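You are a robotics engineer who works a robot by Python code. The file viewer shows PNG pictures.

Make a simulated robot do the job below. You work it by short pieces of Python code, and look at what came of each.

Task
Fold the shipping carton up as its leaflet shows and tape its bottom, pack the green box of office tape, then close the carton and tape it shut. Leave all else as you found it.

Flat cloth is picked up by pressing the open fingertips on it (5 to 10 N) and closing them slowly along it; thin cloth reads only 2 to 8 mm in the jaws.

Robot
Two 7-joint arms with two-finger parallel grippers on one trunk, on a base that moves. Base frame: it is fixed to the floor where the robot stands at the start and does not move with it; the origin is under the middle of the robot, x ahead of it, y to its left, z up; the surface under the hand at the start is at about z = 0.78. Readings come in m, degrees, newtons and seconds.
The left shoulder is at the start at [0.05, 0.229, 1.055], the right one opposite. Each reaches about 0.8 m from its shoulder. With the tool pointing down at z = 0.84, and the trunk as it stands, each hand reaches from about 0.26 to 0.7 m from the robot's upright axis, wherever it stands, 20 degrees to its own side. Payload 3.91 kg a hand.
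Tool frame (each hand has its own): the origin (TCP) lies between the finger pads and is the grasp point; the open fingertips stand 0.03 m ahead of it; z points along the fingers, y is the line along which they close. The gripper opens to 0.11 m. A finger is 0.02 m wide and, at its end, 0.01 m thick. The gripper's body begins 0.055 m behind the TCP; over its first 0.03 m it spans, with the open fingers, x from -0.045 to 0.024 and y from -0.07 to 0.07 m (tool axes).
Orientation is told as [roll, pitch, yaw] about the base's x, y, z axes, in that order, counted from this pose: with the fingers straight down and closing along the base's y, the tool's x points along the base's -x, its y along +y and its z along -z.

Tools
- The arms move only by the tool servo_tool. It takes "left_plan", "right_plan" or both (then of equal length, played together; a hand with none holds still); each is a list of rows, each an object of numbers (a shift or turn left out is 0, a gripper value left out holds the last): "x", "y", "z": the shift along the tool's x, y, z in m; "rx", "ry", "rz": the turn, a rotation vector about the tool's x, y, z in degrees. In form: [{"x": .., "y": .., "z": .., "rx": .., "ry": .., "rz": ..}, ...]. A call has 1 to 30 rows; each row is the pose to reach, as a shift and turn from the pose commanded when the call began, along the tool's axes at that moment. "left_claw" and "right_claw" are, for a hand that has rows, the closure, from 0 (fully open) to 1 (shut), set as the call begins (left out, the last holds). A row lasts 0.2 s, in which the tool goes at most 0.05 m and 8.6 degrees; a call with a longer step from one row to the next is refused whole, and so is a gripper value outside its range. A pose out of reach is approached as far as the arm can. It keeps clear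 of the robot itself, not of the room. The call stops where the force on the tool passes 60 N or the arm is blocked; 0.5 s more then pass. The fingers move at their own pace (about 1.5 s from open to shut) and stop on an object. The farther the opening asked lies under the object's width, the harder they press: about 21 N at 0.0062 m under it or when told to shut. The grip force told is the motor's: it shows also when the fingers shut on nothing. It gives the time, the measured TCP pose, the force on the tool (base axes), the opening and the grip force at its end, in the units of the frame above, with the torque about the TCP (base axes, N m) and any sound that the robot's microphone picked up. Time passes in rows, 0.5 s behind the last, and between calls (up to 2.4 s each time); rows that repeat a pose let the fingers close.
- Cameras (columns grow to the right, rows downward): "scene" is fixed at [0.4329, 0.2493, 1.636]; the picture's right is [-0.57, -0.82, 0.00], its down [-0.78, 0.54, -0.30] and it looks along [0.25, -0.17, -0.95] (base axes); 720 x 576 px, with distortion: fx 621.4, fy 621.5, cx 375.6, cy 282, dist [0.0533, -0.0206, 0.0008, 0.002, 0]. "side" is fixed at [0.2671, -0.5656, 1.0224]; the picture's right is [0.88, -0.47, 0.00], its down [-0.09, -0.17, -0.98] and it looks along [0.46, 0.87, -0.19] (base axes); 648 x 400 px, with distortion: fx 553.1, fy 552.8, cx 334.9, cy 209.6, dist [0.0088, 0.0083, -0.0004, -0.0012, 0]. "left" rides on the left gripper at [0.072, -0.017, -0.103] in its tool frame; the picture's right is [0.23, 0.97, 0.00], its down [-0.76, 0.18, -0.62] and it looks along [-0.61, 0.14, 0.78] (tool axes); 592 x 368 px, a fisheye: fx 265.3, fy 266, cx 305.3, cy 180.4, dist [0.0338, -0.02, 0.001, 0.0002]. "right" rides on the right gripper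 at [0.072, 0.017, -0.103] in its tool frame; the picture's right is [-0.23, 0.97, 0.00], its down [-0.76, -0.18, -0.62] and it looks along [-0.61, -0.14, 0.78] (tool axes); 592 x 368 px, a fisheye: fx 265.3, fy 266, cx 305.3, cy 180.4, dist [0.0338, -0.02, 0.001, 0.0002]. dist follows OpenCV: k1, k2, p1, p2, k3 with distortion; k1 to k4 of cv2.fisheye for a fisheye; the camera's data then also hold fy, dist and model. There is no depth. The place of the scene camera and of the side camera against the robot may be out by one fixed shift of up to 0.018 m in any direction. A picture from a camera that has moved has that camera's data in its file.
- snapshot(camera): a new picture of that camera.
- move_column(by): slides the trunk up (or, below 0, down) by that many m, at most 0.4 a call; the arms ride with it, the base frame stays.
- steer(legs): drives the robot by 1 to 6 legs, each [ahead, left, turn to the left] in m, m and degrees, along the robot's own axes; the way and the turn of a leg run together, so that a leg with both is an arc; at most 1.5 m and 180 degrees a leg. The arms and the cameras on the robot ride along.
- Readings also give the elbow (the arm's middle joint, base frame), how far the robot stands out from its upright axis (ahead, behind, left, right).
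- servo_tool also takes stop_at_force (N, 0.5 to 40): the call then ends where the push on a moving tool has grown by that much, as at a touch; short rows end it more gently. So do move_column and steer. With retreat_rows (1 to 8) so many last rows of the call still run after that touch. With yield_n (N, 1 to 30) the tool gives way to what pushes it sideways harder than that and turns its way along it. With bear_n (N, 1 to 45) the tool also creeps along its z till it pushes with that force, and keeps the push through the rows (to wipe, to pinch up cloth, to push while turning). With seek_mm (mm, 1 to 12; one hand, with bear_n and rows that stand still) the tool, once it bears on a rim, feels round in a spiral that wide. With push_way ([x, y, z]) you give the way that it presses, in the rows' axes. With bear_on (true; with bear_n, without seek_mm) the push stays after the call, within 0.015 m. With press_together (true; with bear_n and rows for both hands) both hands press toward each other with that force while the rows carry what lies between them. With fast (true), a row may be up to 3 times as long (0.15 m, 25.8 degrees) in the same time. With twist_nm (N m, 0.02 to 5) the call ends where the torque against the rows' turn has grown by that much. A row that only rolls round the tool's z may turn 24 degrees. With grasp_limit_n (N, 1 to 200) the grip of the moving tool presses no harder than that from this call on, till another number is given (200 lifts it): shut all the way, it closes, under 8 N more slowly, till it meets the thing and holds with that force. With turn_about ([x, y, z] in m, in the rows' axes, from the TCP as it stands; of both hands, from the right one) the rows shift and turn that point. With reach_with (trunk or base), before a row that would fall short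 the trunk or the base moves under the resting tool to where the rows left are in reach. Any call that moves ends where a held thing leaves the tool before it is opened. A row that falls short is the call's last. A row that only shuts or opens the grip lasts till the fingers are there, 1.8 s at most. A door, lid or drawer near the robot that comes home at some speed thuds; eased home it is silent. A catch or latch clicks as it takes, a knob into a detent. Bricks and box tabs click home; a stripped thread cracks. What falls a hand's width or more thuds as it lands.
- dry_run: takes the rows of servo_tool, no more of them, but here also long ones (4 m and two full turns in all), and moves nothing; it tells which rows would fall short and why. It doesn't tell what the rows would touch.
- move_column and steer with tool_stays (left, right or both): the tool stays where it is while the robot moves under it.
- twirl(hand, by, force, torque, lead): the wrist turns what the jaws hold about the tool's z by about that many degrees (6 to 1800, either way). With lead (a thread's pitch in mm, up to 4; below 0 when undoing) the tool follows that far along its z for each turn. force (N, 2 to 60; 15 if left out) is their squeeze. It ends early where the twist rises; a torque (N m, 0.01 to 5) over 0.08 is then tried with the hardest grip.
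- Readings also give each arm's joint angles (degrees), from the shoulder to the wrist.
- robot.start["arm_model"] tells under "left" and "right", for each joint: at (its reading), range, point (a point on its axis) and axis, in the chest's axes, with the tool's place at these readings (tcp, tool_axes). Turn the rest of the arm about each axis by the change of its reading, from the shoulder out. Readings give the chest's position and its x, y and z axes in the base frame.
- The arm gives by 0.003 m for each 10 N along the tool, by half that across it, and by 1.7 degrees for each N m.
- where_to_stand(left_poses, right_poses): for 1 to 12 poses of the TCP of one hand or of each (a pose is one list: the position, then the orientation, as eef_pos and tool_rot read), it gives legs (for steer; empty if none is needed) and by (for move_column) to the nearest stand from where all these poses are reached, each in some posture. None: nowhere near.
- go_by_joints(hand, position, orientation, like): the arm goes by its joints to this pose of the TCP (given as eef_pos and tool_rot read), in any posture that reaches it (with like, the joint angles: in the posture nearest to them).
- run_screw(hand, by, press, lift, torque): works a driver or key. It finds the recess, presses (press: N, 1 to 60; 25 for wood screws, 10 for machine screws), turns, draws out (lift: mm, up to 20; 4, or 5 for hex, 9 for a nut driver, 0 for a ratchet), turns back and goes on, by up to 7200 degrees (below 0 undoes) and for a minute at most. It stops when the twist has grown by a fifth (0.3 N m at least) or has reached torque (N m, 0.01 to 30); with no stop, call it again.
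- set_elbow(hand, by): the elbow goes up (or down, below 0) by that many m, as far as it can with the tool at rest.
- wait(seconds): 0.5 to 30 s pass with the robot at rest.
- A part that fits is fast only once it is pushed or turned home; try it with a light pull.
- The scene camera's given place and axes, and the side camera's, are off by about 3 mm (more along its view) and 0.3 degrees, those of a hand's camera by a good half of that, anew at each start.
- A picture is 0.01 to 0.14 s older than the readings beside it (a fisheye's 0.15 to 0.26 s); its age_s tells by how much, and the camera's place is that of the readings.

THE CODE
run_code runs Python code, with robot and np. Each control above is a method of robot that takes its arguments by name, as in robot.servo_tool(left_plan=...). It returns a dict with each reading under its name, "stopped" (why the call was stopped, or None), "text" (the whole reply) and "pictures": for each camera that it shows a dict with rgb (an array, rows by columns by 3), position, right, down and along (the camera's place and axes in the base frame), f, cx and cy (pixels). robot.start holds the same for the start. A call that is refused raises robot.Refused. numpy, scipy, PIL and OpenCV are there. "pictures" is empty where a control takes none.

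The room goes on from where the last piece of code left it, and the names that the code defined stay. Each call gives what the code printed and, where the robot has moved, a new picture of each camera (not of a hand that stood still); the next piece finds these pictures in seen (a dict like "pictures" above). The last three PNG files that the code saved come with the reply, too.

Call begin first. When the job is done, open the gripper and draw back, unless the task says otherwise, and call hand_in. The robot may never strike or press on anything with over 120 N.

Request:
begin()

```text
The code runs in /workdir/runs/start0.
time_s: 0.0
left_eef_pos: [0.3664, 0.2787, 0.9872]
left_tool_rot: [-0.1, 0.0, 0.0]
left_contact_force: [0.3, -0.1, -0.2]
left_torque: [-0.01, 0.0, 0.02]
left_finger_gap: 0.1099
left_gripper_force: 0.0
left_joint angles: [82.8, 63.0, -56.4, 119.3, 101.0, -115.2, 57.8]
left_elbow: [0.2046, 0.4988, 1.0479]
right_eef_pos: [0.4163, 0.0051, 1.0142]
right_tool_rot: [-0.1, 0.0, 0.1]
right_contact_force: [0.5, 0.1, 0.0]
right_torque: [-0.03, 0.03, 0.01]
right_finger_gap: 0.11
right_gripper_force: 0.1
right_joint angles: [108.8, 13.4, -86.0, 90.0, -71.5, 98.0, -101.4]
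right_elbow: [0.3385, -0.2827, 1.1547]
trunk travel left (down, up): [-0.275, 0.228]
robot x, y, heading: [0.0001, 0.0025, -0.1]
stands out: [0.461, 0.295, 0.568, 0.337]
chest position: [0.0001, 0.0005, 1.0545]
chest axes: [[1.0, 0.0, 0.0], [0.0, 1.0, 0.0], [0.0, 0.0, 1.0]]
at 0 s; pictures: scene, right, left, side
```

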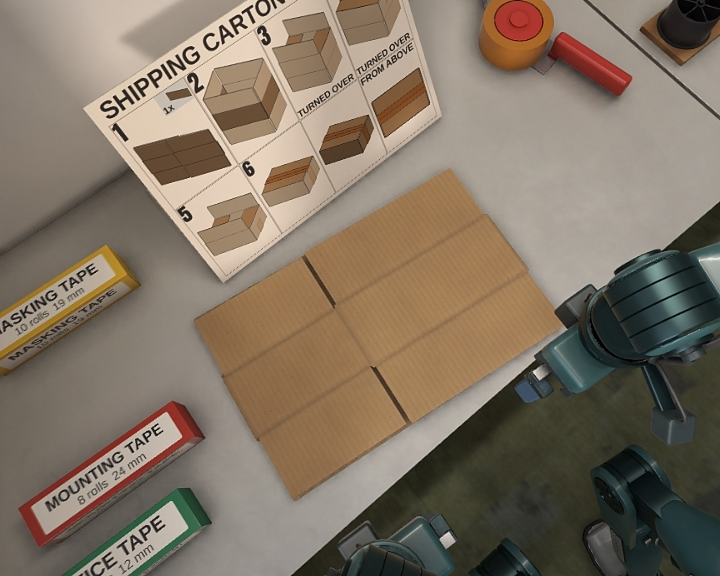

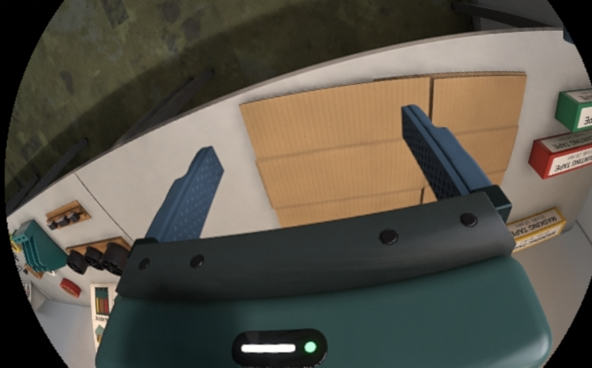

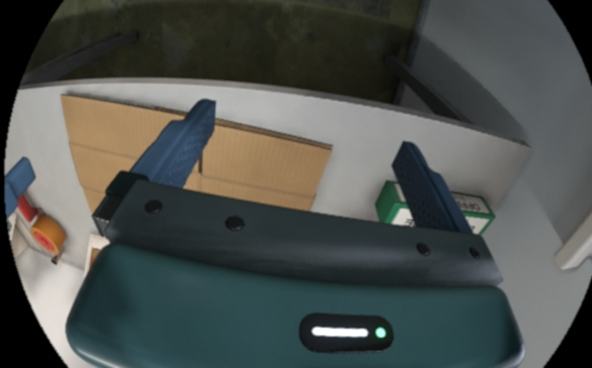

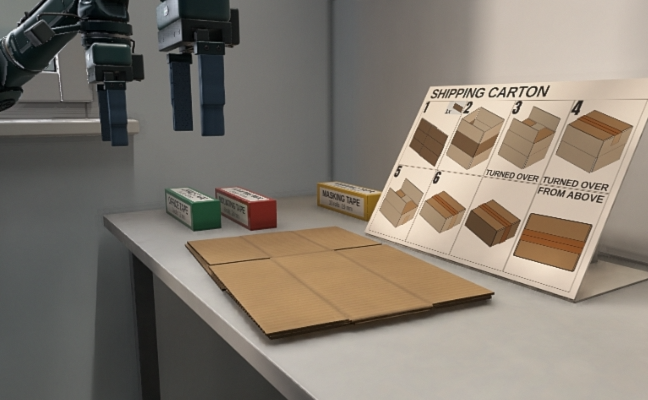

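```python
import cv2, os, json
from PIL import Image
print(os.getcwd())
st=robot.start
print({k:(v if k not in('pictures','text','arm_model') else '...') for k,v in st.items()})
print(st['arm_model'])
P=st['pictures']
for k,v in P.items():
    print(k,{a:(b if a!='rgb' else b.shape) for a,b in v.items()})
def crop(pic,box,s,name):
    im=Image.fromarray(pic['rgb'] if isinstance(pic,dict) else pic).crop(box)
    im=im.resize((int(im.width*s),int(im.height*s)),Image.LANCZOS); im.save(name)
crop(P['scene'],(70,0,460,290),3,'a.png')
crop(P['side'],(350,70,648,310),4,'b.png')
crop(P['scene'],(450,0,720,130),4,'c.png')
```

```text
/workdir/runs/start0
{'stopped': None, 'text': '...', 'time_s': 0.0, 'left_eef_pos': [0.3664, 0.2787, 0.9872], 'left_tool_rot': [-0.1, 0.0, 0.0], 'left_contact_force': [0.3, -0.1, -0.2], 'left_torque': [-0.01, 0.0, 0.02], 'left_finger_gap': 0.1099, 'left_gripper_force': 0.0, 'left_joint angles': [82.8, 63.0, -56.4, 119.3, 101.0, -115.2, 57.8], 'left_elbow': [0.2046, 0.4988, 1.0479], 'right_eef_pos': [0.4163, 0.0051, 1.0142], 'right_tool_rot': [-0.1, 0.0, 0.1], 'right_contact_force': [0.5, 0.1, 0.0], 'right_torque': [-0.03, 0.03, 0.01], 'right_finger_gap': 0.11, 'right_gripper_force': 0.1, 'right_joint angles': [108.8, 13.4, -86.0, 90.0, -71.5, 98.0, -101.4], 'right_elbow': [0.3385, -0.2827, 1.1547], 'trunk travel left (down, up)': [-0.275, 0.228], 'robot x, y, heading': [0.0001, 0.0025, -0.1], 'stands out': [0.461, 0.295, 0.568, 0.337], 'chest position': [0.0001, 0.0005, 1.0545], 'chest axes': [[1.0, 0.0, 0.0], [0.0, 1.0, 0.0], [0.0, 0.0, 1.0]], 'pictures': '...', 'arm_model': '...'}
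{'left': {'at': [82.84, 62.95, -56.45, 119.25, 101.02, -115.17, 57.82], 'range': [[-66.0, 170.0], [-23.0, 147.0], [-147.0, 147.0], [2.0, 144.0], [-164.0, 164.0], [-115.0, 115.0], [-172.0, 172.0]], 'point': [[0.05, 0.1646, 0.0], [0.05, 0.229, 0.0], [0.092, 0.3118, -0.0053], [0.206, 0.4975, -0.0085], [0.268, 0.4358, 0.0358], [0.3664, 0.2796, 0.1226], [0.3664, 0.2796, 0.0676]], 'axis': [[0.0, -1.0, 0.0], [0.1247, 0.0, 0.9922], [-0.4512, -0.8906, 0.0567], [0.3845, -0.2513, -0.8883], [-0.4822, 0.7658, -0.4254], [-0.8461, -0.533, -0.0003], [-0.0004, -0.0001, 1.0]], 'slides': [False, False, False, False, False, False, False], 'tcp': [0.3664, 0.2796, -0.0674], 'tool_axes': [[-1.0, -0.0004, -0.0004], [-0.0004, 1.0, 0.0001], [0.0004, 0.0001, -1.0]]}, 'right': {'at': [108.83, 13.36, -86.03, 90.01, -71.51, 98.04, -101.39], 'range': [[-66.0, 170.0], [-23.0, 147.0], [-147.0, 147.0], [2.0, 144.0], [-164.0, 164.0], [-115.0, 115.0], [-172.0, 172.0]], 'point': [[0.05, -0.1646, 0.0], [0.05, -0.229, 0.0], [0.1356, -0.2505, 0.0292], [0.3394, -0.2812, 0.1001], [0.3766, -0.1926, 0.1199], [0.4165, 0.0054, 0.1484], [0.4165, 0.0054, 0.0934]], 'axis': [[0.0, -1.0, 0.0], [0.3228, 0.0, -0.9465], [0.9209, -0.231, 0.314], [-0.3371, -0.0674, 0.939], [0.1956, 0.9706, 0.1399], [-0.9803, 0.1976, 0.0001], [-0.0001, 0.0, -1.0]], 'slides': [False, False, False, False, False, False, False], 'tcp': [0.4165, 0.0054, -0.0416], 'tool_axes': [[-1.0, 0.0, 0.0001], [0.0, 1.0, 0.0], [-0.0001, 0.0, -1.0]]}}
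scene {'position': array([0.4329, 0.2493, 1.636 ]), 'right': array([-0.5703, -0.8214,  0.    ]), 'down': array([-0.7827,  0.5434, -0.3035]), 'along': array([ 0.2493, -0.1731, -0.9528]), 'f': 621.4, 'cx': 375.6, 'cy': 282.0, 'fy': 621.5, 'dist': array([ 0.0533, -0.0206,  0.0008,  0.002 ,  0.    ]), 'model': 'radial', 'age_s': 0.051, 'rgb': (576, 720, 3)}
right {'position': array([0.3439, 0.0215, 1.1155]), 'right': array([ 0.2273,  0.9738, -0.001 ]), 'down': array([ 0.762 , -0.1773,  0.6228]), 'along': array([ 0.6064, -0.1423, -0.7824]), 'f': 265.3, 'cx': 305.3, 'cy': 180.4, 'fy': 266.0, 'dist': array([ 0.0338, -0.02  ,  0.001 ,  0.0002]), 'model': 'fisheye', 'age_s': 0.243, 'rgb': (368, 592, 3)}
left {'position': array([0.293 , 0.2626, 1.0907]), 'right': array([-0.2284,  0.9735, -0.0011]), 'down': array([0.7603, 0.1791, 0.6244]), 'along': array([ 0.6081,  0.1418, -0.7811]), 'f': 265.3, 'cx': 305.3, 'cy': 180.4, 'fy': 266.0, 'dist': array([ 0.0338, -0.02  ,  0.001 ,  0.0002]), 'model': 'fisheye', 'age_s': 0.237, 'rgb': (368, 592, 3)}
side {'position': array([ 0.2671, -0.5656,  1.0224]), 'right': array([ 0.8847, -0.4662,  0.    ]), 'down': array([-0.0871, -0.1653, -0.9824]), 'along': array([ 0.458 ,  0.8691, -0.1869]), 'f': 553.1, 'cx': 334.9, 'cy': 209.6, 'fy': 552.8, 'dist': array([ 0.0088,  0.0083, -0.0004, -0.0012,  0.    ]), 'model': 'radial', 'age_s': 0.035, 'rgb': (400, 648, 3)}
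at 0 s; pictures: a.png, b.png, c.png
```

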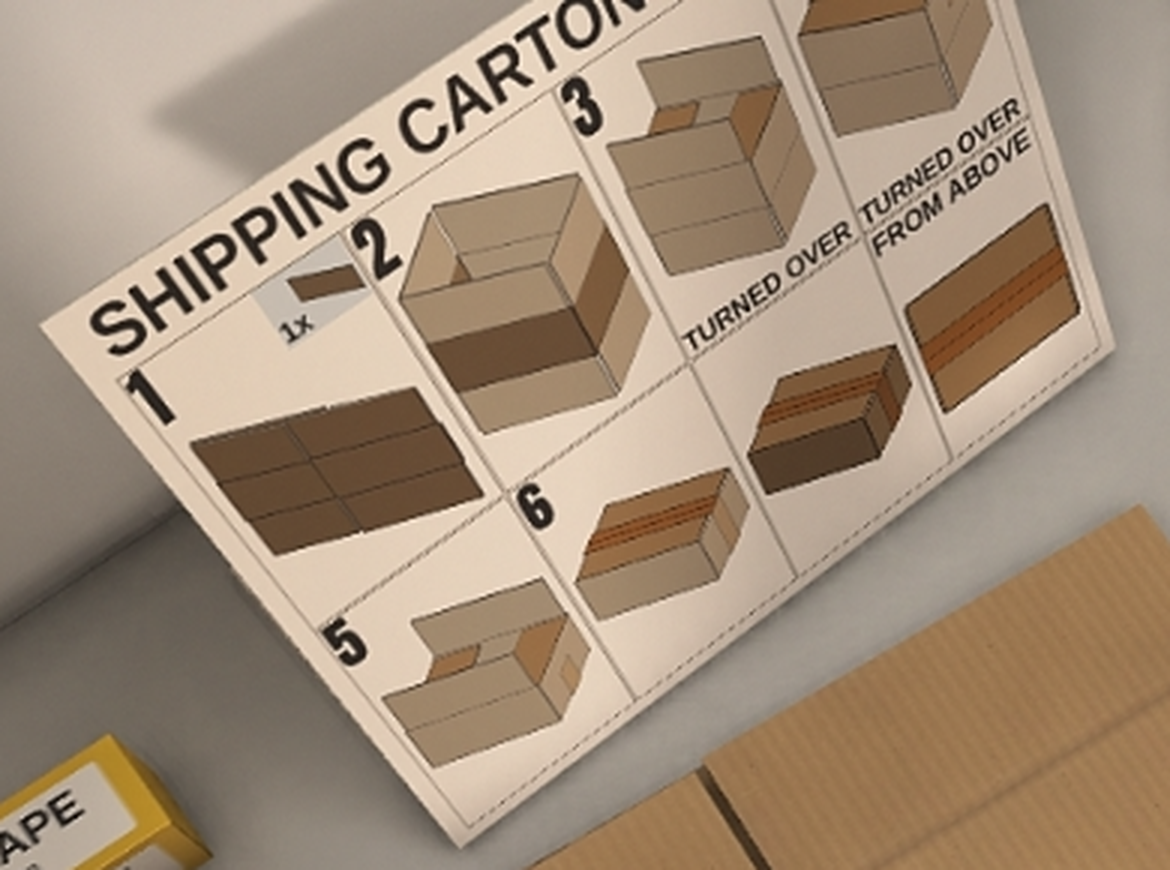

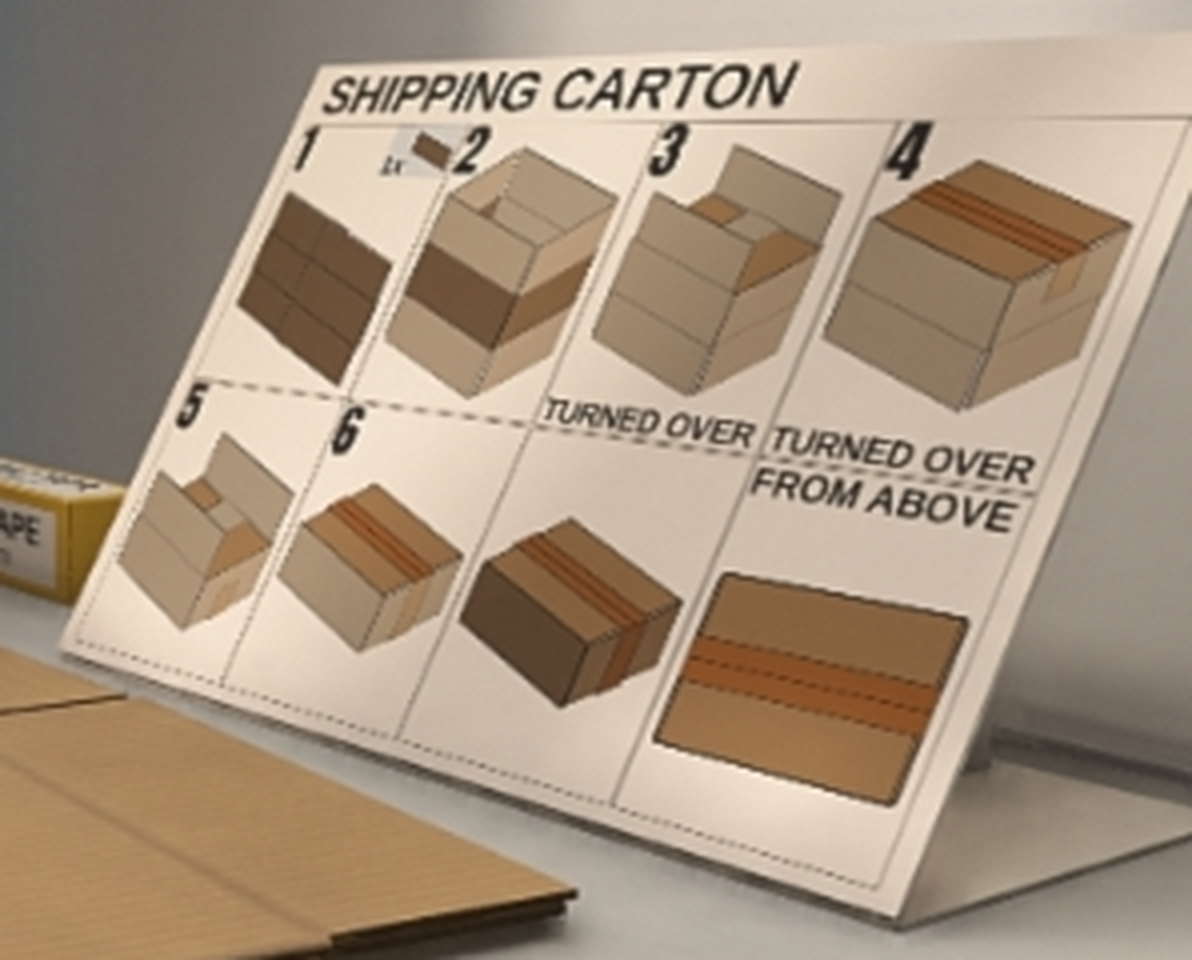

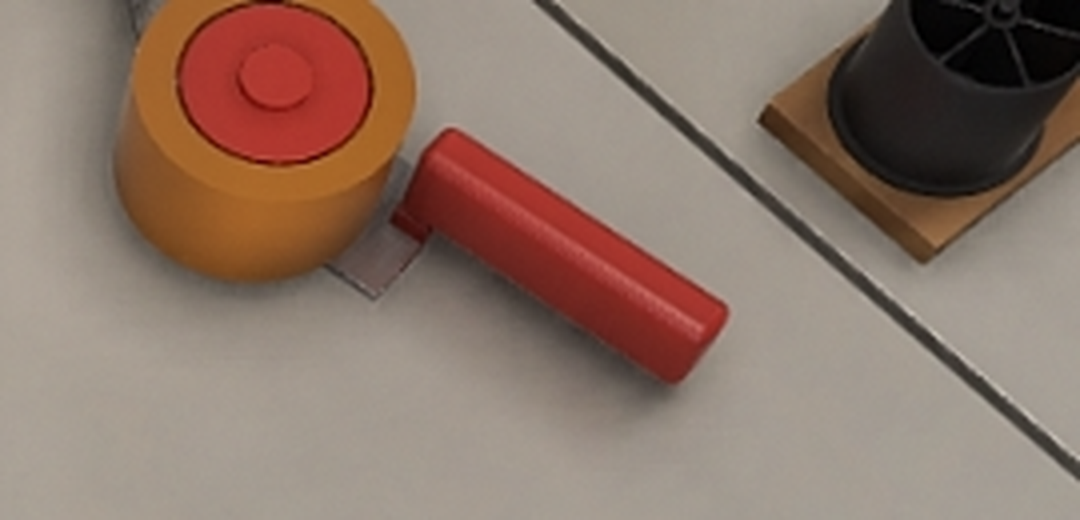

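```python
import time
lib = r'''
import numpy as np, cv2
from PIL import Image, ImageDraw
from scipy.spatial.transform import Rotation as Rot
def Kmat(p): return np.array([[p['f'],0,p['cx']],[0,p.get('fy',p['f']),p['cy']],[0,0,1.]])
def camR(p): return np.array([p['right'],p['down'],p['along']],float).T
def ray(p,uv):
    uv=np.array(uv,float).reshape(-1,1,2)
    if p['model']=='fisheye': n=cv2.fisheye.undistortPoints(uv,Kmat(p),np.array(p['dist'],float))
    else: n=cv2.undistortPoints(uv,Kmat(p),np.array(p['dist'],float))
    n=n.reshape(-1,2); d=np.c_[n,np.ones(len(n))]@camR(p).T
    d/=np.linalg.norm(d,axis=1)[:,None]
    return d if len(d)>1 else d[0]
def bp(p,uv,z):
    d=np.atleast_2d(ray(p,uv)); o=np.array(p['position'])
    r=o+d*((z-o[2])/d[:,2])[:,None]
    return r if len(r)>1 else r[0]
def bpp(p,uv,p0,n):
    d=np.atleast_2d(ray(p,uv)); o=np.array(p['position']); n=np.array(n,float)
    r=o+d*(((np.array(p0)-o)@n)/(d@n))[:,None]
    return r if len(r)>1 else r[0]
def proj(p,X):
    X=np.atleast_2d(np.array(X,float)); c=(X-p['position'])@camR(p)
    if p['model']=='fisheye':
        r=np.hypot(c[:,0],c[:,1]); th=np.arctan2(r,c[:,2]); k=p['dist']
        td=th*(1+k[0]*th**2+k[1]*th**4+k[2]*th**6+k[3]*th**8)
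        s=td/np.maximum(r,1e-9)
        uv=np.c_[p['f']*s*c[:,0]+p['cx'],p['fy']*s*c[:,1]+p['cy']]
    else:
        uv=cv2.projectPoints(c,np.zeros(3),np.zeros(3),Kmat(p),np.array(p['dist'],float))[0].reshape(-1,2)
    return uv if len(uv)>1 else uv[0]
def tri(*obs):
    A=np.zeros((3,3));b=np.zeros(3);L=[]
    for p,uv in obs:
        d=ray(p,uv);o=np.array(p['position']);M=np.eye(3)-np.outer(d,d);A+=M;b+=M@o;L.append((M,o))
    X=np.linalg.solve(A,b)
    return X.round(4),[round(float(np.linalg.norm(M@(X-o))),4) for M,o in L]
def crop(pic,box,s,name,grid=0,pts=None):
    im=Image.fromarray(pic['rgb'] if isinstance(pic,dict) else pic).crop(box)
    im=im.resize((int(im.width*s),int(im.height*s)),Image.BICUBIC)
    d=ImageDraw.Draw(im)
    if grid:
        for u in range((box[0]//grid+1)*grid,box[2],grid):
            x=(u-box[0]+.5)*s; d.line([x,0,x,8],fill=(255,255,0)); d.text((x+2,8),str(u),fill=(255,255,0))
            for v in range((box[1]//grid+1)*grid,box[3],grid):
                y=(v-box[1]+.5)*s; d.ellipse([x-1,y-1,x+1,y+1],fill=(0,255,255))
        for v in range((box[1]//grid+1)*grid,box[3],grid):
            y=(v-box[1]+.5)*s; d.line([0,y,8,y],fill=(255,255,0)); d.text((10,y-5),str(v),fill=(255,255,0))
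    if pts is not None:
        for q in np.atleast_2d(pts):
            x=(q[0]-box[0]+.5)*s;y=(q[1]-box[1]+.5)*s; d.line([x-5,y,x+5,y],fill=(255,0,255)); d.line([x,y-5,x,y+5],fill=(255,0,255))
    im.save(name); return im
def ortho(p,z,xr,yr,res=0.001,name=None,grid=0.05):
    xs=np.arange(xr[1],xr[0],-res); ys=np.arange(yr[1],yr[0],-res)
    Y,X=np.meshgrid(ys,xs); uv=proj(p,np.c_[X.ravel(),Y.ravel(),np.full(X.size,z)]).reshape(X.shape+(2,)).astype(np.float32)
    im=Image.fromarray(cv2.remap(p['rgb'],uv[...,0],uv[...,1],cv2.INTER_CUBIC)); d=ImageDraw.Draw(im)
    if grid:
        for x in np.arange(np.ceil(xr[0]/grid)*grid,xr[1],grid):
            r=(xr[1]-x)/res; d.text((2,r-5),'%.2f'%x,fill=(255,255,0))
            for y in np.arange(np.ceil(yr[0]/grid)*grid,yr[1],grid):
                c=(yr[1]-y)/res; d.line([c-3,r,c+3,r],fill=(0,255,255)); d.line([c,r-3,c,r+3],fill=(0,255,255))
        for y in np.arange(np.ceil(yr[0]/grid)*grid,yr[1],grid):
            d.text(((yr[1]-y)/res-12,2),'%.2f'%y,fill=(255,255,0))
    if name: im.save(name)
    return im
R0=np.diag([-1.,1,-1])
def rpy2R(r): return Rot.from_euler('xyz',r,degrees=True).as_matrix()@R0
def R2rpy(R): return Rot.from_matrix(R@R0.T).as_euler('xyz',degrees=True)
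def unit(v): v=np.array(v,float); return v/np.linalg.norm(v)
def Rzy(z,y):
    z=unit(z); y=np.array(y,float); y=unit(y-z*(y@z)); return np.array([np.cross(y,z),y,z]).T
def Rax(a,deg): return Rot.from_rotvec(unit(a)*np.radians(deg)).as_matrix()
'''
open('lib.py','w').write(lib); exec(lib)
np.set_printoptions(precision=4,suppress=True,linewidth=160)
S0=P['scene'];D0=P['side']
ortho(S0,0.78,(0.3,1.0),(-0.5,0.6),0.001,'a.png')
crop(S0,(180,150,580,510),3,'b.png',20)
crop(D0,(150,170,520,360),3.5,'c.png',20)
```

```text
at 0 s; pictures: a.png, b.png, c.png
```

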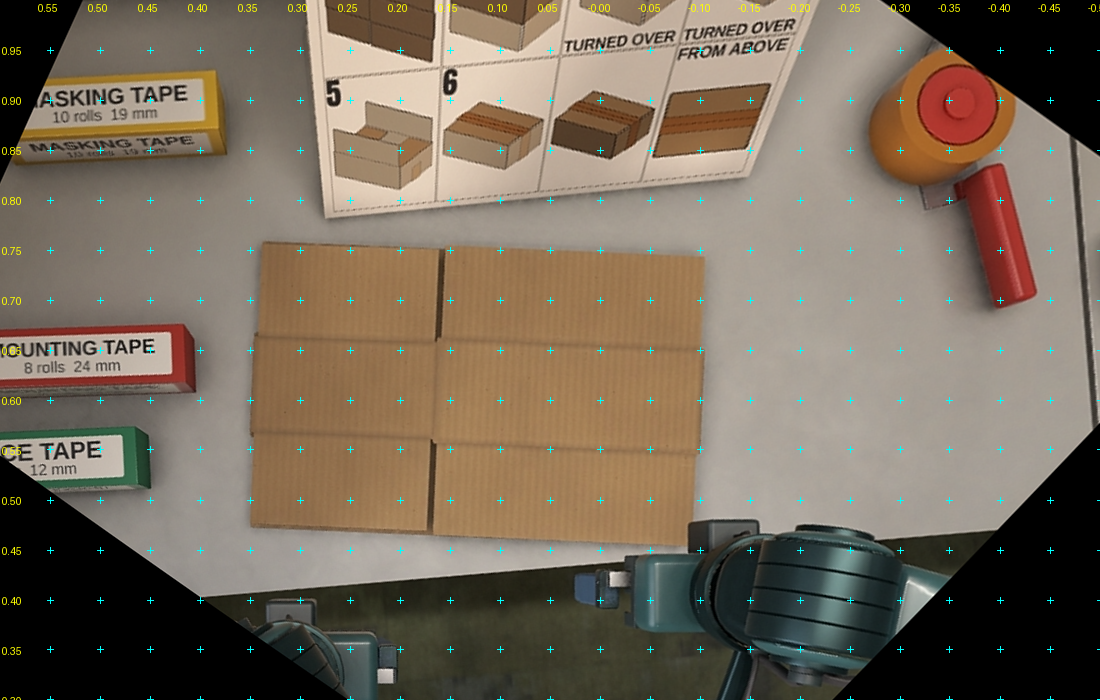

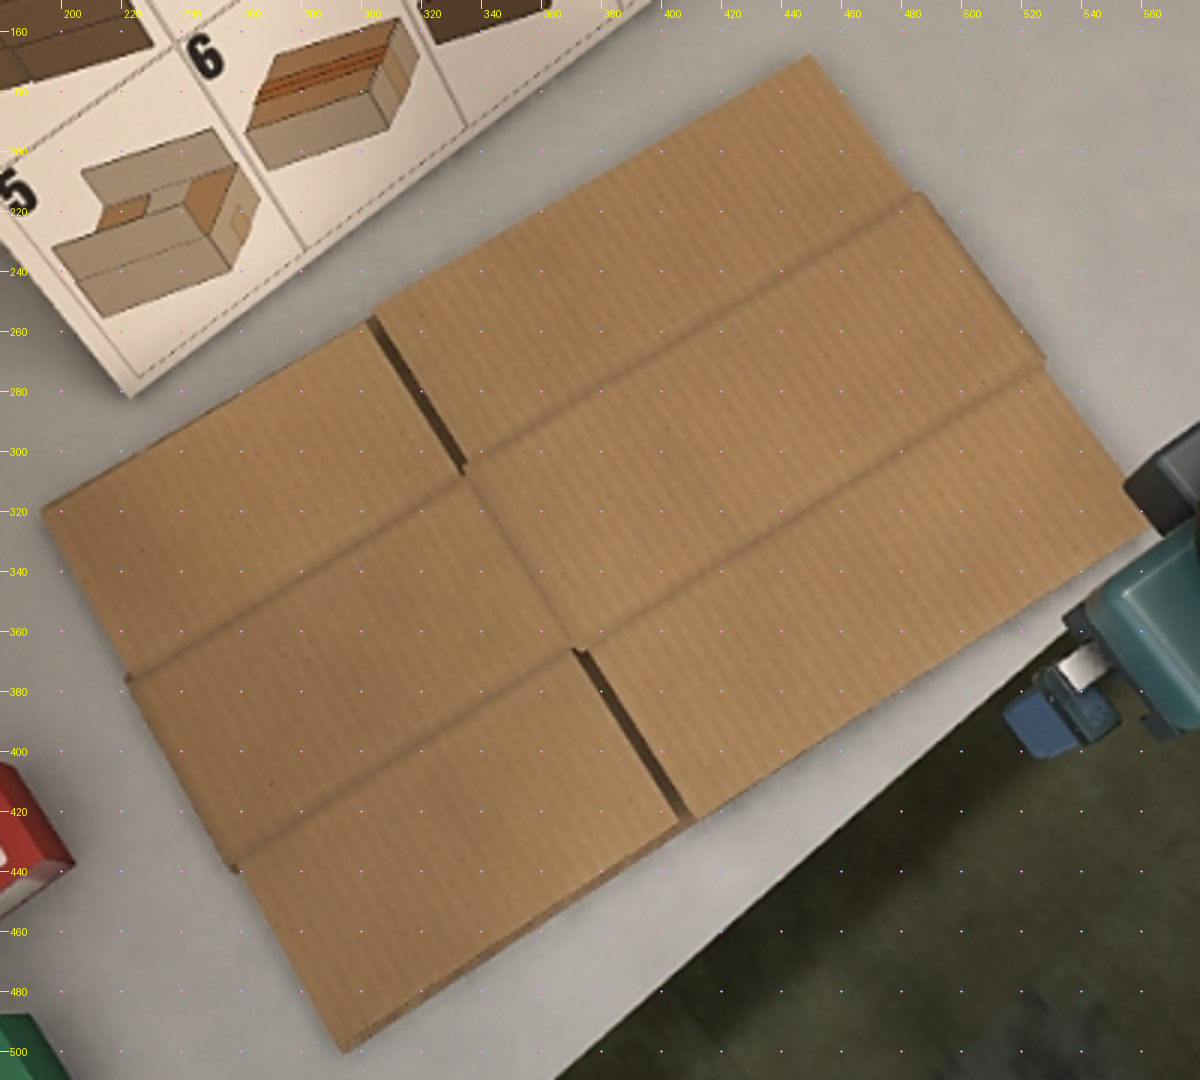

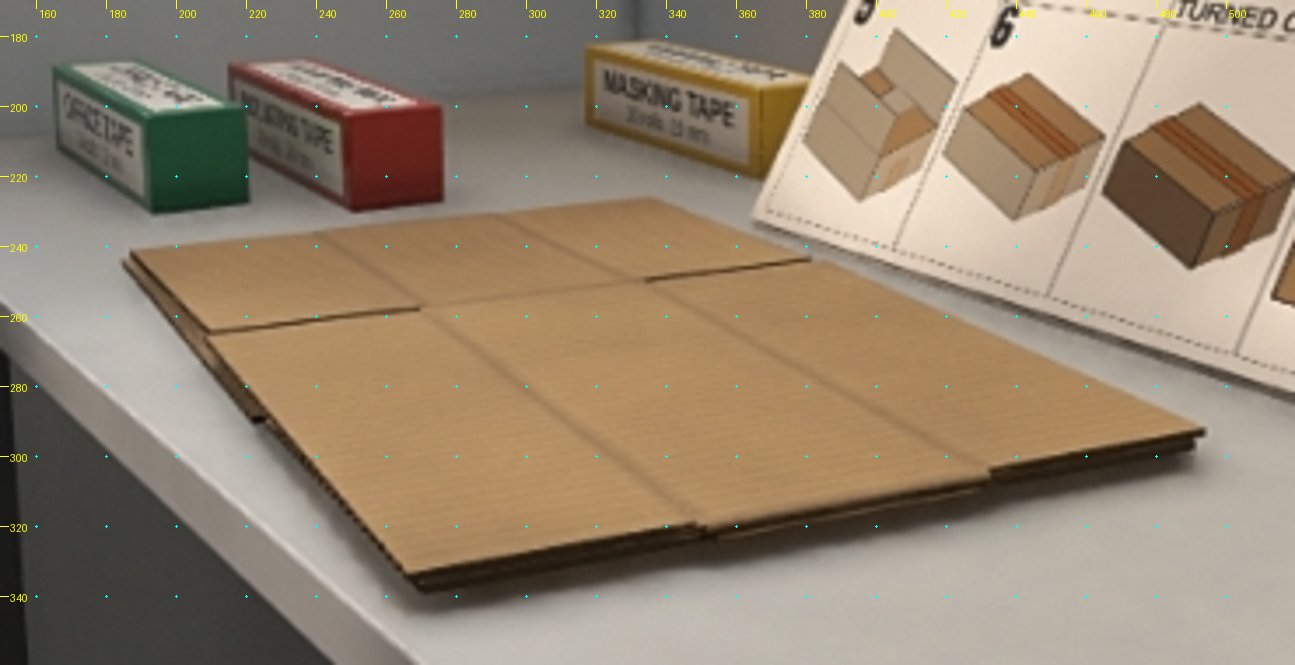

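```python
lib2 = r'''
from scipy.spatial.transform import Slerp
class St: pass
G=St(); G.last=robot.start; G.cmd={}; G.pics=dict(robot.start['pictures'])
def meas(h,r=None):
    r=r or G.last
    return np.array(r[h+'_eef_pos'],float),rpy2R(r[h+'_tool_rot'])
def sync(h=None):
    for k in ([h] if h else ['left','right']): G.cmd[k]=meas(k)
sync()
def upd(r):
    if 'left_eef_pos' in r or 'right_eef_pos' in r:
        d=dict(G.last); d.update(r); G.last=d
    for k,v in (r.get('pictures') or {}).items(): G.pics[k]=v
    return r
def show(h=None,r=None):
    r=r or G.last
    for k in ([h] if h else ['left','right']):
        print(k[0].upper(),'p',r[k+'_eef_pos'],'rpy',r[k+'_tool_rot'],'F',r[k+'_contact_force'],'T',r[k+'_torque'],'gap',r[k+'_finger_gap'],'gf',r[k+'_gripper_force'],'J',r[k+'_joint angles'])
def interp(p0,Ra,p1,Rb,n):
    sl=Slerp([0,1],Rot.from_matrix([Ra,Rb]))
    return [(p0+(p1-p0)*t,sl(t).as_matrix()) for t in np.arange(1,n+1)/n]
def angd(Ra,Rb): return np.degrees(Rot.from_matrix(Ra.T@Rb).magnitude())
def nrows(p0,Ra,p1,Rb,v,w): return max(1,int(np.ceil(max(np.linalg.norm(p1-p0)/v,angd(Ra,Rb)/w)-1e-6)))
def torows(h,poses):
    p0,Ra=G.cmd[h]; rows=[]
    for p,R in poses:
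        d=Ra.T@(np.array(p)-p0); rv=np.degrees(Rot.from_matrix(Ra.T@R).as_rotvec())
        rows.append(dict(x=float(d[0]),y=float(d[1]),z=float(d[2]),rx=float(rv[0]),ry=float(rv[1]),rz=float(rv[2])))
    return rows
def extra(r):
    t=r.get('text','')
    keys=('time_s','left_','right_','trunk travel','robot x','stands out','chest ','at ')
    L=[l for l in t.split('\n') if l.strip() and not l.startswith(keys)]
    if L: print('  >>',' | '.join(L))
def play(L=None,R=None,lc=None,rc=None,quiet=False,**kw):
    n=max(len(L or []),len(R or []))
    if L: L=list(L)+[L[-1]]*(n-len(L))
    if R: R=list(R)+[R[-1]]*(n-len(R))
    nch=int(np.ceil(n/30)); ch=int(np.ceil(n/nch))
    for i in range(0,n,ch):
        a={}
        if L: a['left_plan']=torows('left',L[i:i+ch])
        if R: a['right_plan']=torows('right',R[i:i+ch])
        if lc is not None and L: a['left_claw']=lc
        if rc is not None and R: a['right_claw']=rc
        r=upd(robot.servo_tool(**a,**kw)); extra(r)
        bad=False
        for h,Q in (('left',L),('right',R)):
            if not Q: continue
            tgt=Q[i:i+ch][-1]; m=meas(h)
            if r['stopped'] or any(k in kw for k in('yield_n','bear_n')): G.cmd[h]=m
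            else:
                G.cmd[h]=(np.array(tgt[0],float),tgt[1])
                e=np.linalg.norm(m[0]-tgt[0]); ea=angd(m[1],tgt[1])
                if e>0.004 or ea>2: print('  !! %s off by'%h,(m[0]-tgt[0]).round(4),round(ea,1))
                if e>0.02 or ea>8: bad=True; G.cmd[h]=m
        if r['stopped'] or bad:
            print('  STOPPED:',r['stopped']); break
    if not quiet:
        for h,Q in (('left',L),('right',R)):
            if Q: show(h)
    return r
def asR(R,h):
    if R is None: return G.cmd[h][1]
    R=np.array(R,float)
    return rpy2R(R) if R.shape==(3,) else R
def path(h,wps,v=0.03,w=6,start=None):
    p0,Ra=start or G.cmd[h]; out=[]
    for p,R in wps:
        p=p0 if p is None else np.array(p,float); R=Ra if R is None else asR(R,h)
        out+=interp(p0,Ra,p,R,nrows(p0,Ra,p,R,v,w)); p0,Ra=p,R
    return out
def go(h,p=None,R=None,v=0.03,w=6,c=None,**kw):
    Q=path(h,[(p,R)],v,w)
    return play(L=Q,lc=c,**kw) if h=='left' else play(R=Q,rc=c,**kw)
def gow(h,wps,v=0.03,w=6,c=None,**kw):
    Q=path(h,wps,v,w)
    return play(L=Q,lc=c,**kw) if h=='left' else play(R=Q,rc=c,**kw)
def rel(h,d,**kw): return go(h,G.cmd[h][0]+np.array(d,float),None,**kw)
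def go2(pl,Rl,pr,Rr,v=0.03,w=6,lc=None,rc=None,**kw):
    pl=G.cmd['left'][0] if pl is None else np.array(pl,float); pr=G.cmd['right'][0] if pr is None else np.array(pr,float)
    Rl=asR(Rl,'left');Rr=asR(Rr,'right')
    n=max(nrows(*G.cmd['left'],pl,Rl,v,w),nrows(*G.cmd['right'],pr,Rr,v,w))
    return play(interp(*G.cmd['left'],pl,Rl,n),interp(*G.cmd['right'],pr,Rr,n),lc,rc,**kw)
def grip(h,c,n=2,**kw):
    Q=[G.cmd[h]]*n
    return play(L=Q,lc=c,**kw) if h=='left' else play(R=Q,rc=c,**kw)
def cl(gap): return float(np.clip(1-gap/0.11,0,1))
def dry(h,wps):
    Q=[];p0,Ra=G.cmd[h]
    for p,R in wps:
        p0=p0 if p is None else np.array(p,float); Ra=Ra if R is None else asR(R,h); Q.append((p0,Ra))
    r=robot.dry_run(**{h+'_plan':torows(h,Q)}); print(r['text']); return r
def snap(c):
    r=robot.snapshot(camera=c); p=r['pictures'][c]; G.pics[c]=p; return p
def gj(h,p,R,like=None):
    R=asR(R,h); a=dict(hand=h,position=[float(x) for x in p],orientation=[float(x) for x in R2rpy(R)])
    if like is not None: a['like']=[float(x) for x in like]
    r=upd(robot.go_by_joints(**a)); extra(r); sync(h); show(h); return r
def steer(legs,**kw):
    r=upd(robot.steer(legs=legs,**kw)); extra(r); sync(); print(r['stopped'],r['robot x, y, heading'],r['chest position']); return r
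def column(by,**kw):
    r=upd(robot.move_column(by=by,**kw)); extra(r); sync(); print(r['stopped'],r['chest position']); return r
def wait(s=0.5):
    r=upd(robot.wait(seconds=s)); extra(r); return r
'''
open('lib2.py','w').write(lib2); exec(lib2)
def c3(x,y): return (180+x/3-.5,150+y/3-.5)
def c35(x,y): return (150+x/3.5-.5,170+y/3.5-.5)
print('near-left',tri((S0,c3(345,1047)),(D0,c35(131,251))))
print('far-left',tri((S0,c3(42,510)),(D0,c35(652,198))))
print('far-right',tri((S0,c3(810,53)),(D0,c35(1204,428))))
print('slot far',tri((S0,c3(375,315)),(D0,c35(815,260))))
print('slot near',tri((S0,c3(696,820)),(D0,c35(208,337))))
print('hinge far right',tri((S0,c3(922,192)),(D0,c35(990,474))))
print('hinge near right',tri((S0,c3(1046,357)),(D0,c35(708,526))))
r=go('right',[0.60,-0.28,1.02],[0,0,-15])
print(r['text'])
```

```text
near-left (array([0.4714, 0.3464, 0.7971]), [0.0034, 0.0034])
far-left (array([0.7482, 0.3365, 0.7972]), [0.0035, 0.0035])
far-right (array([ 0.7339, -0.0937,  0.8019]), [0.0024, 0.0024])
slot far (array([0.7389, 0.1595, 0.8039]), [0.0034, 0.0034])
slot near (array([0.4616, 0.1705, 0.8022]), [0.0039, 0.0039])
hinge far right (array([ 0.6427, -0.0937,  0.8011]), [0.0025, 0.0025])
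hinge near right (array([ 0.5418, -0.0894,  0.801 ]), [0.0034, 0.0034])
  >> right joints allow a turn about the tool's z of: [320.0, -20.0]
R p [0.5984, -0.2789, 1.0191] rpy [0.3, 0.2, -14.8] F [0.4, -0.8, 1.6] T [0.0, 0.02, -0.03] gap 0.11 gf 0.1 J [106.3, 29.3, -91.7, 49.3, -83.0, 104.1, -144.4]
time_s: 2.9
left_eef_pos: [0.3664, 0.2788, 0.9872]
left_tool_rot: [-0.1, 0.0, 0.0]
left_contact_force: [0.4, 0.2, 0.2]
left_torque: [0.03, 0.03, 0.0]
left_finger_gap: 0.1099
left_gripper_force: 0.2
left_joint angles: [82.8, 63.0, -56.5, 119.3, 101.0, -115.1, 57.8]
left_elbow: [0.2046, 0.4988, 1.0479]
right_eef_pos: [0.5984, -0.2789, 1.0191]
right_tool_rot: [0.3, 0.2, -14.8]
right_contact_force: [0.4, -0.8, 1.6]
right_torque: [0.0, 0.02, -0.03]
right_finger_gap: 0.11
right_gripper_force: 0.1
right_joint angles: [106.3, 29.3, -91.7, 49.3, -83.0, 104.1, -144.4]
right_elbow: [0.3189, -0.3646, 1.1306]
right joints allow a turn about the tool's z of: [320.0, -20.0]
trunk travel left (down, up): [-0.275, 0.228]
robot x, y, heading: [0.0001, 0.0025, -0.1]
stands out: [0.645, 0.295, 0.568, 0.421]
chest position: [0.0, 0.0005, 1.0548]
chest axes: [[1.0, 0.0, 0.0001], [0.0, 1.0, 0.0], [-0.0001, 0.0, 1.0]]
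at 3 s; pictures: scene, right, side
```

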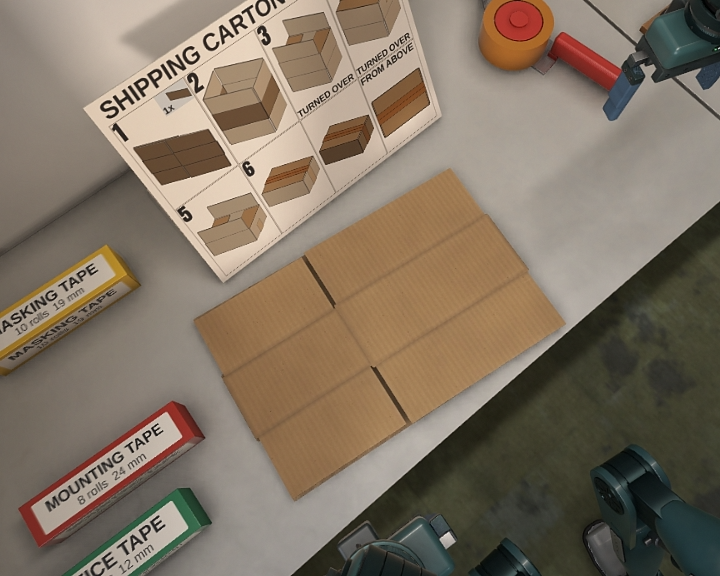

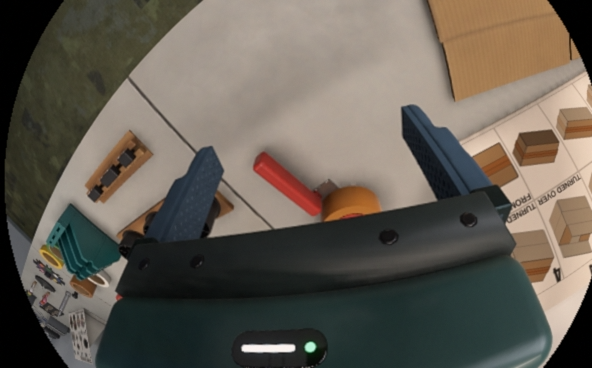

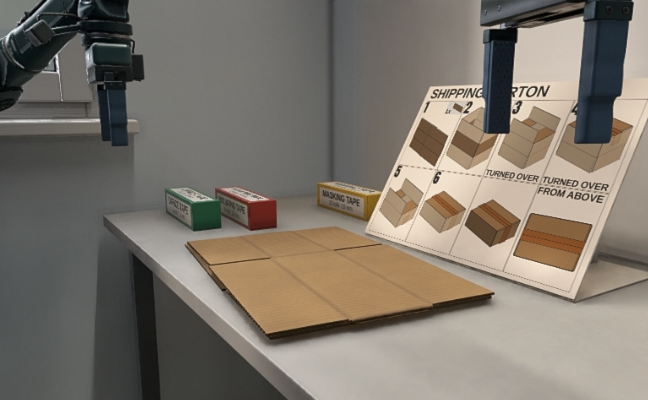

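```python
r=go('right',[0.76,-0.33,0.97],[0,-35,-15])
V1=snap('right'); crop(V1,(150,0,450,240),4,'a.png',20)
```

```text
>> right joints allow a turn about the tool's z of: [0.0, 0.0]
R p [0.7575, -0.3298, 0.9688] rpy [0.0, -34.9, -14.9] F [-0.6, 0.7, 0.5] T [0.05, -0.04, 0.03] gap 0.11 gf 0.1 J [96.8, 12.4, -92.6, 11.3, -96.6, 62.5, -164.4]
at 5 s; pictures: scene, right, side, a.png
```

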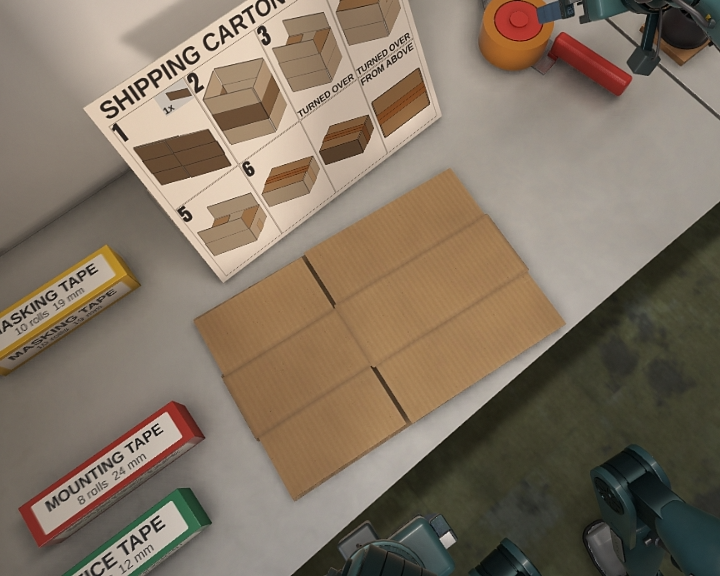

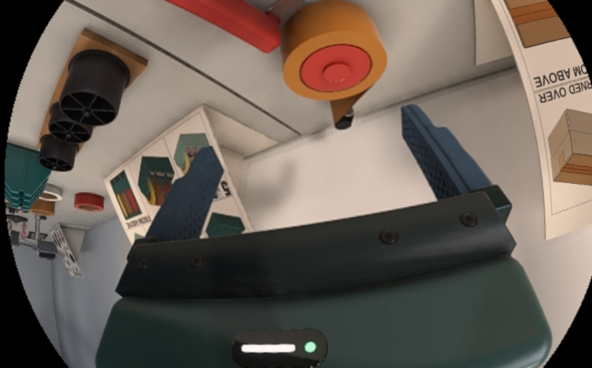

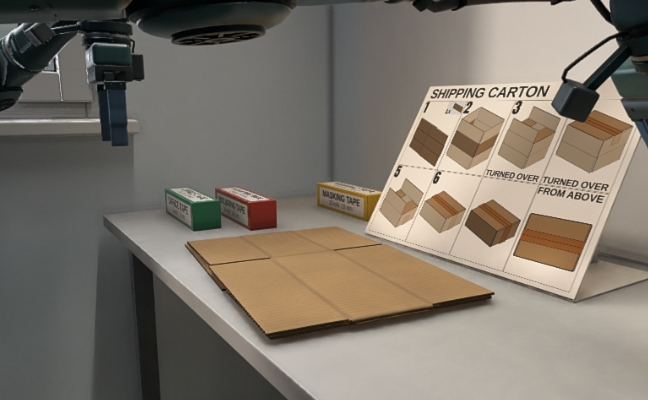

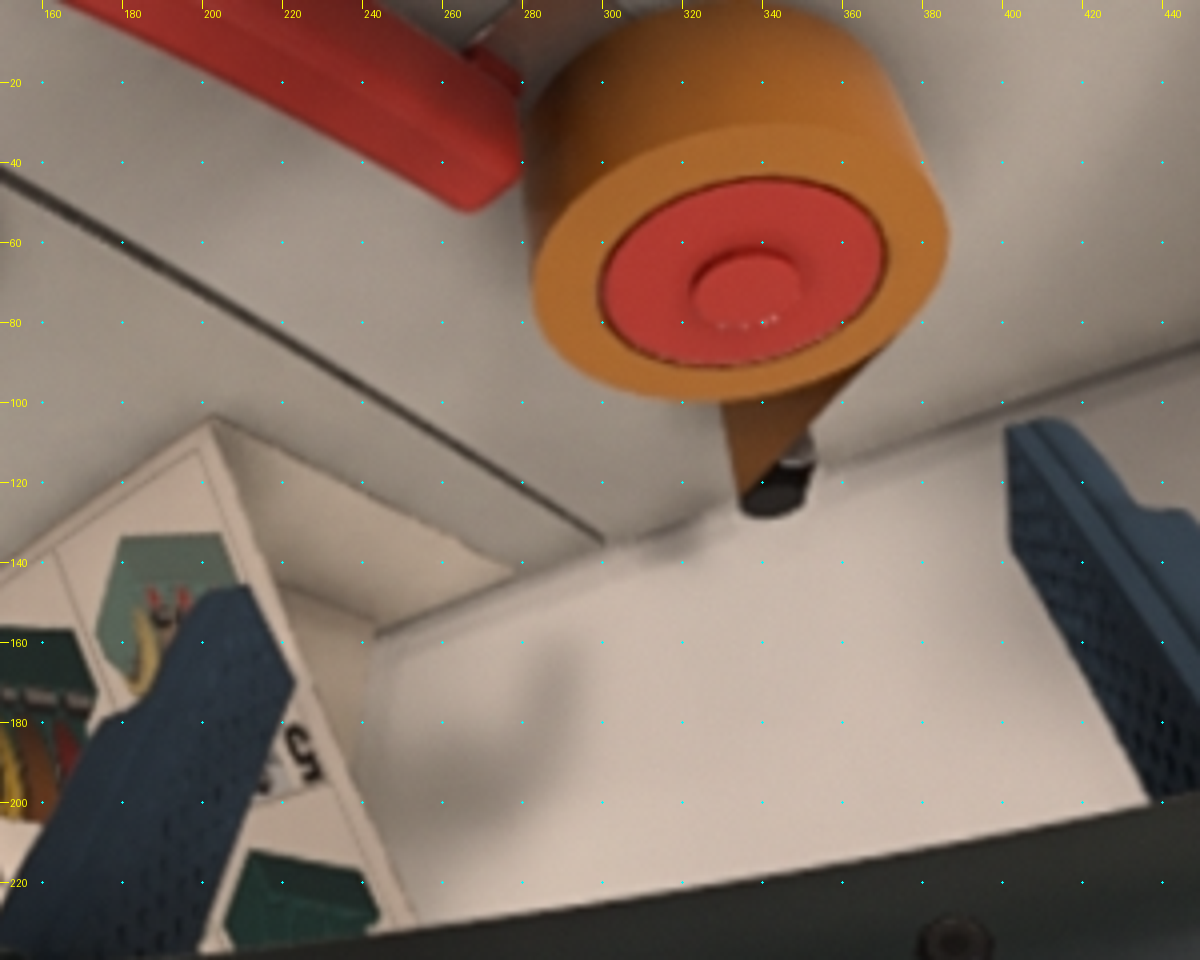

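```python
lib3 = r'''
from scipy.optimize import least_squares
AM=robot.start['arm_model']
def rotm(a,t):
    x,y,z=a;c=np.cos(t);s=np.sin(t);C=1-c
    return np.array([[c+x*x*C,x*y*C-z*s,x*z*C+y*s],[y*x*C+z*s,c+y*y*C,y*z*C-x*s],[z*x*C-y*s,z*y*C+x*s,c+z*z*C]])
AMn={h:dict(at=np.array(m['at']),pt=np.array(m['point']),ax=np.array([unit(a) for a in m['axis']]),tcp=np.array(m['tcp']),R=np.array(m['tool_axes']).T,rg=np.array(m['range'])) for h,m in AM.items()}
def chest(r=None):
    r=r or G.last
    return np.array(r['chest position'],float),np.array(r['chest axes'],float).T
def chest_at(x,y,hd,z=1.0545): return np.array([x,y,z]),Rax([0,0,1],hd)
def fk(h,q,ch=None,full=False):
    m=AMn[h]; t,R=ch or chest(); t=t.copy(); pts=[];axs=[]
    for i in range(7):
        P_=R@m['pt'][i]+t; A_=R@m['ax'][i]; pts.append(P_); axs.append(A_)
        Q=rotm(A_,np.radians(q[i]-m['at'][i])); R=Q@R; t=Q@(t-P_)+P_
    p=R@m['tcp']+t; Rt=R@m['R']
    return (p,Rt,np.array(pts),np.array(axs)) if full else (p,Rt)
def ik(h,p,R,q0,ch=None,marg=4,it=80,cen=0.0):
    m=AMn[h]; lo=m['rg'][:,0]+marg; hi=m['rg'][:,1]-marg; q=np.clip(np.array(q0,float),lo,hi); mid=(lo+hi)/2; half=(hi-lo)/2
    for k in range(it):
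        pp,RR,pts,axs=fk(h,q,ch,True)
        e=np.r_[p-pp,0.25*Rot.from_matrix(R@RR.T).as_rotvec()]
        if np.linalg.norm(e)<2e-4 and (cen==0 or k>it//2): break
        J=np.vstack([np.cross(axs,pp-pts).T,0.25*axs.T]); act=np.ones(7)
        for _ in range(3):
            Ja=J*act; Jp=Ja.T@np.linalg.inv(Ja@Ja.T+1e-4*np.eye(6)); dq=np.degrees(Jp@e)
            if cen and k<=it//2: dq+=(np.eye(7)-Jp@Ja)@(-cen*((q-mid)/half)**5*act)
            b=((q<=lo)&(dq<0))|((q>=hi)&(dq>0))
            if not (b&(act>0)).any(): break
            act[b]=0
        s=np.abs(dq).max(); dq*=min(1,15/max(s,1e-9)); q=np.clip(q+dq,lo,hi)
    pp,RR=fk(h,q,ch)
    return q,float(np.linalg.norm(p-pp)),float(angd(R,RR))
def margin(h,q): rg=AMn[h]['rg']; return float(np.minimum(q-rg[:,0],rg[:,1]-q).min())
def iks(h,p,R,ch=None,n=14,seed=0,verbose=True):
    rs=np.random.RandomState(seed); rg=AMn[h]['rg']; out=[]; p=np.array(p,float); R=asR(R,h)
    for i in range(n):
        q0=rs.uniform(rg[:,0],rg[:,1])*0.7; q0[0]=rs.uniform(20,110);q0[1]=rs.uniform(10,70);q0[2]=rs.uniform(-90,30);q0[3]=70
        q,e,a=ik(h,p,R,q0,ch,cen=20)
        if e<0.002 and a<1 and all(np.abs(q-o).max()>15 for o in out): out.append(q)
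    out.sort(key=lambda q:-margin(h,q))
    if verbose:
        for q in out: print('  ',q.round(0),'margin %.0f'%margin(h,q),'elbow',fk(h,q,ch,True)[2][3].round(3))
        if not out: print('   none')
    return out
def Q(h): return np.array(G.last[h+'_joint angles'],float)
'''
open('lib3.py','w').write(lib3); exec(lib3)
print(fk('right',Q('right')),meas('right'))
for z in (0,0.1,0.2,0.3): print(z,bp(S0,(592,465),z),bp(S0,(585,530),z),bp(S0,(500,540),z))
print('table edge',bp(S0,(290,576),0.785),bp(S0,(718,203),0.785))
print(robot.where_to_stand(right_poses=[[0.92,-0.35,1.0,0,10,0]])['text'])
crop(S0,(440,420,720,576),4,'a.png')
```

```text
(array([ 0.7577, -0.3298,  0.9681]), array([[-0.7925,  0.259 ,  0.5521],
       [ 0.2114,  0.9659, -0.1497],
       [-0.572 , -0.0019, -0.8202]])) (array([ 0.7575, -0.3298,  0.9688]), array([[-0.7926,  0.2571,  0.5529],
       [ 0.2109,  0.9664, -0.1471],
       [-0.5721,  0.    , -0.8202]]))
0 [ 0.1588 -0.2181  0.    ] [ 0.0553 -0.1045  0.    ] [0.1529 0.0786 0.    ]
0.1 [ 0.1756 -0.1895  0.1   ] [ 0.0783 -0.0829  0.1   ] [0.17  0.089 0.1  ]
0.2 [ 0.1923 -0.161   0.2   ] [ 0.1014 -0.0613  0.2   ] [0.1871 0.0995 0.2   ]
0.3 [ 0.2091 -0.1324  0.3   ] [ 0.1245 -0.0397  0.3   ] [0.2042 0.1099 0.3   ]
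table edge [0.4029 0.3994 0.785 ] [ 0.4688 -0.3888  0.785 ]
legs: [[0.225, -0.225, 0.0], [0.0, 0.0, 60.0]]
by: 0.1
at 5 s; pictures: scene, side, a.png
```

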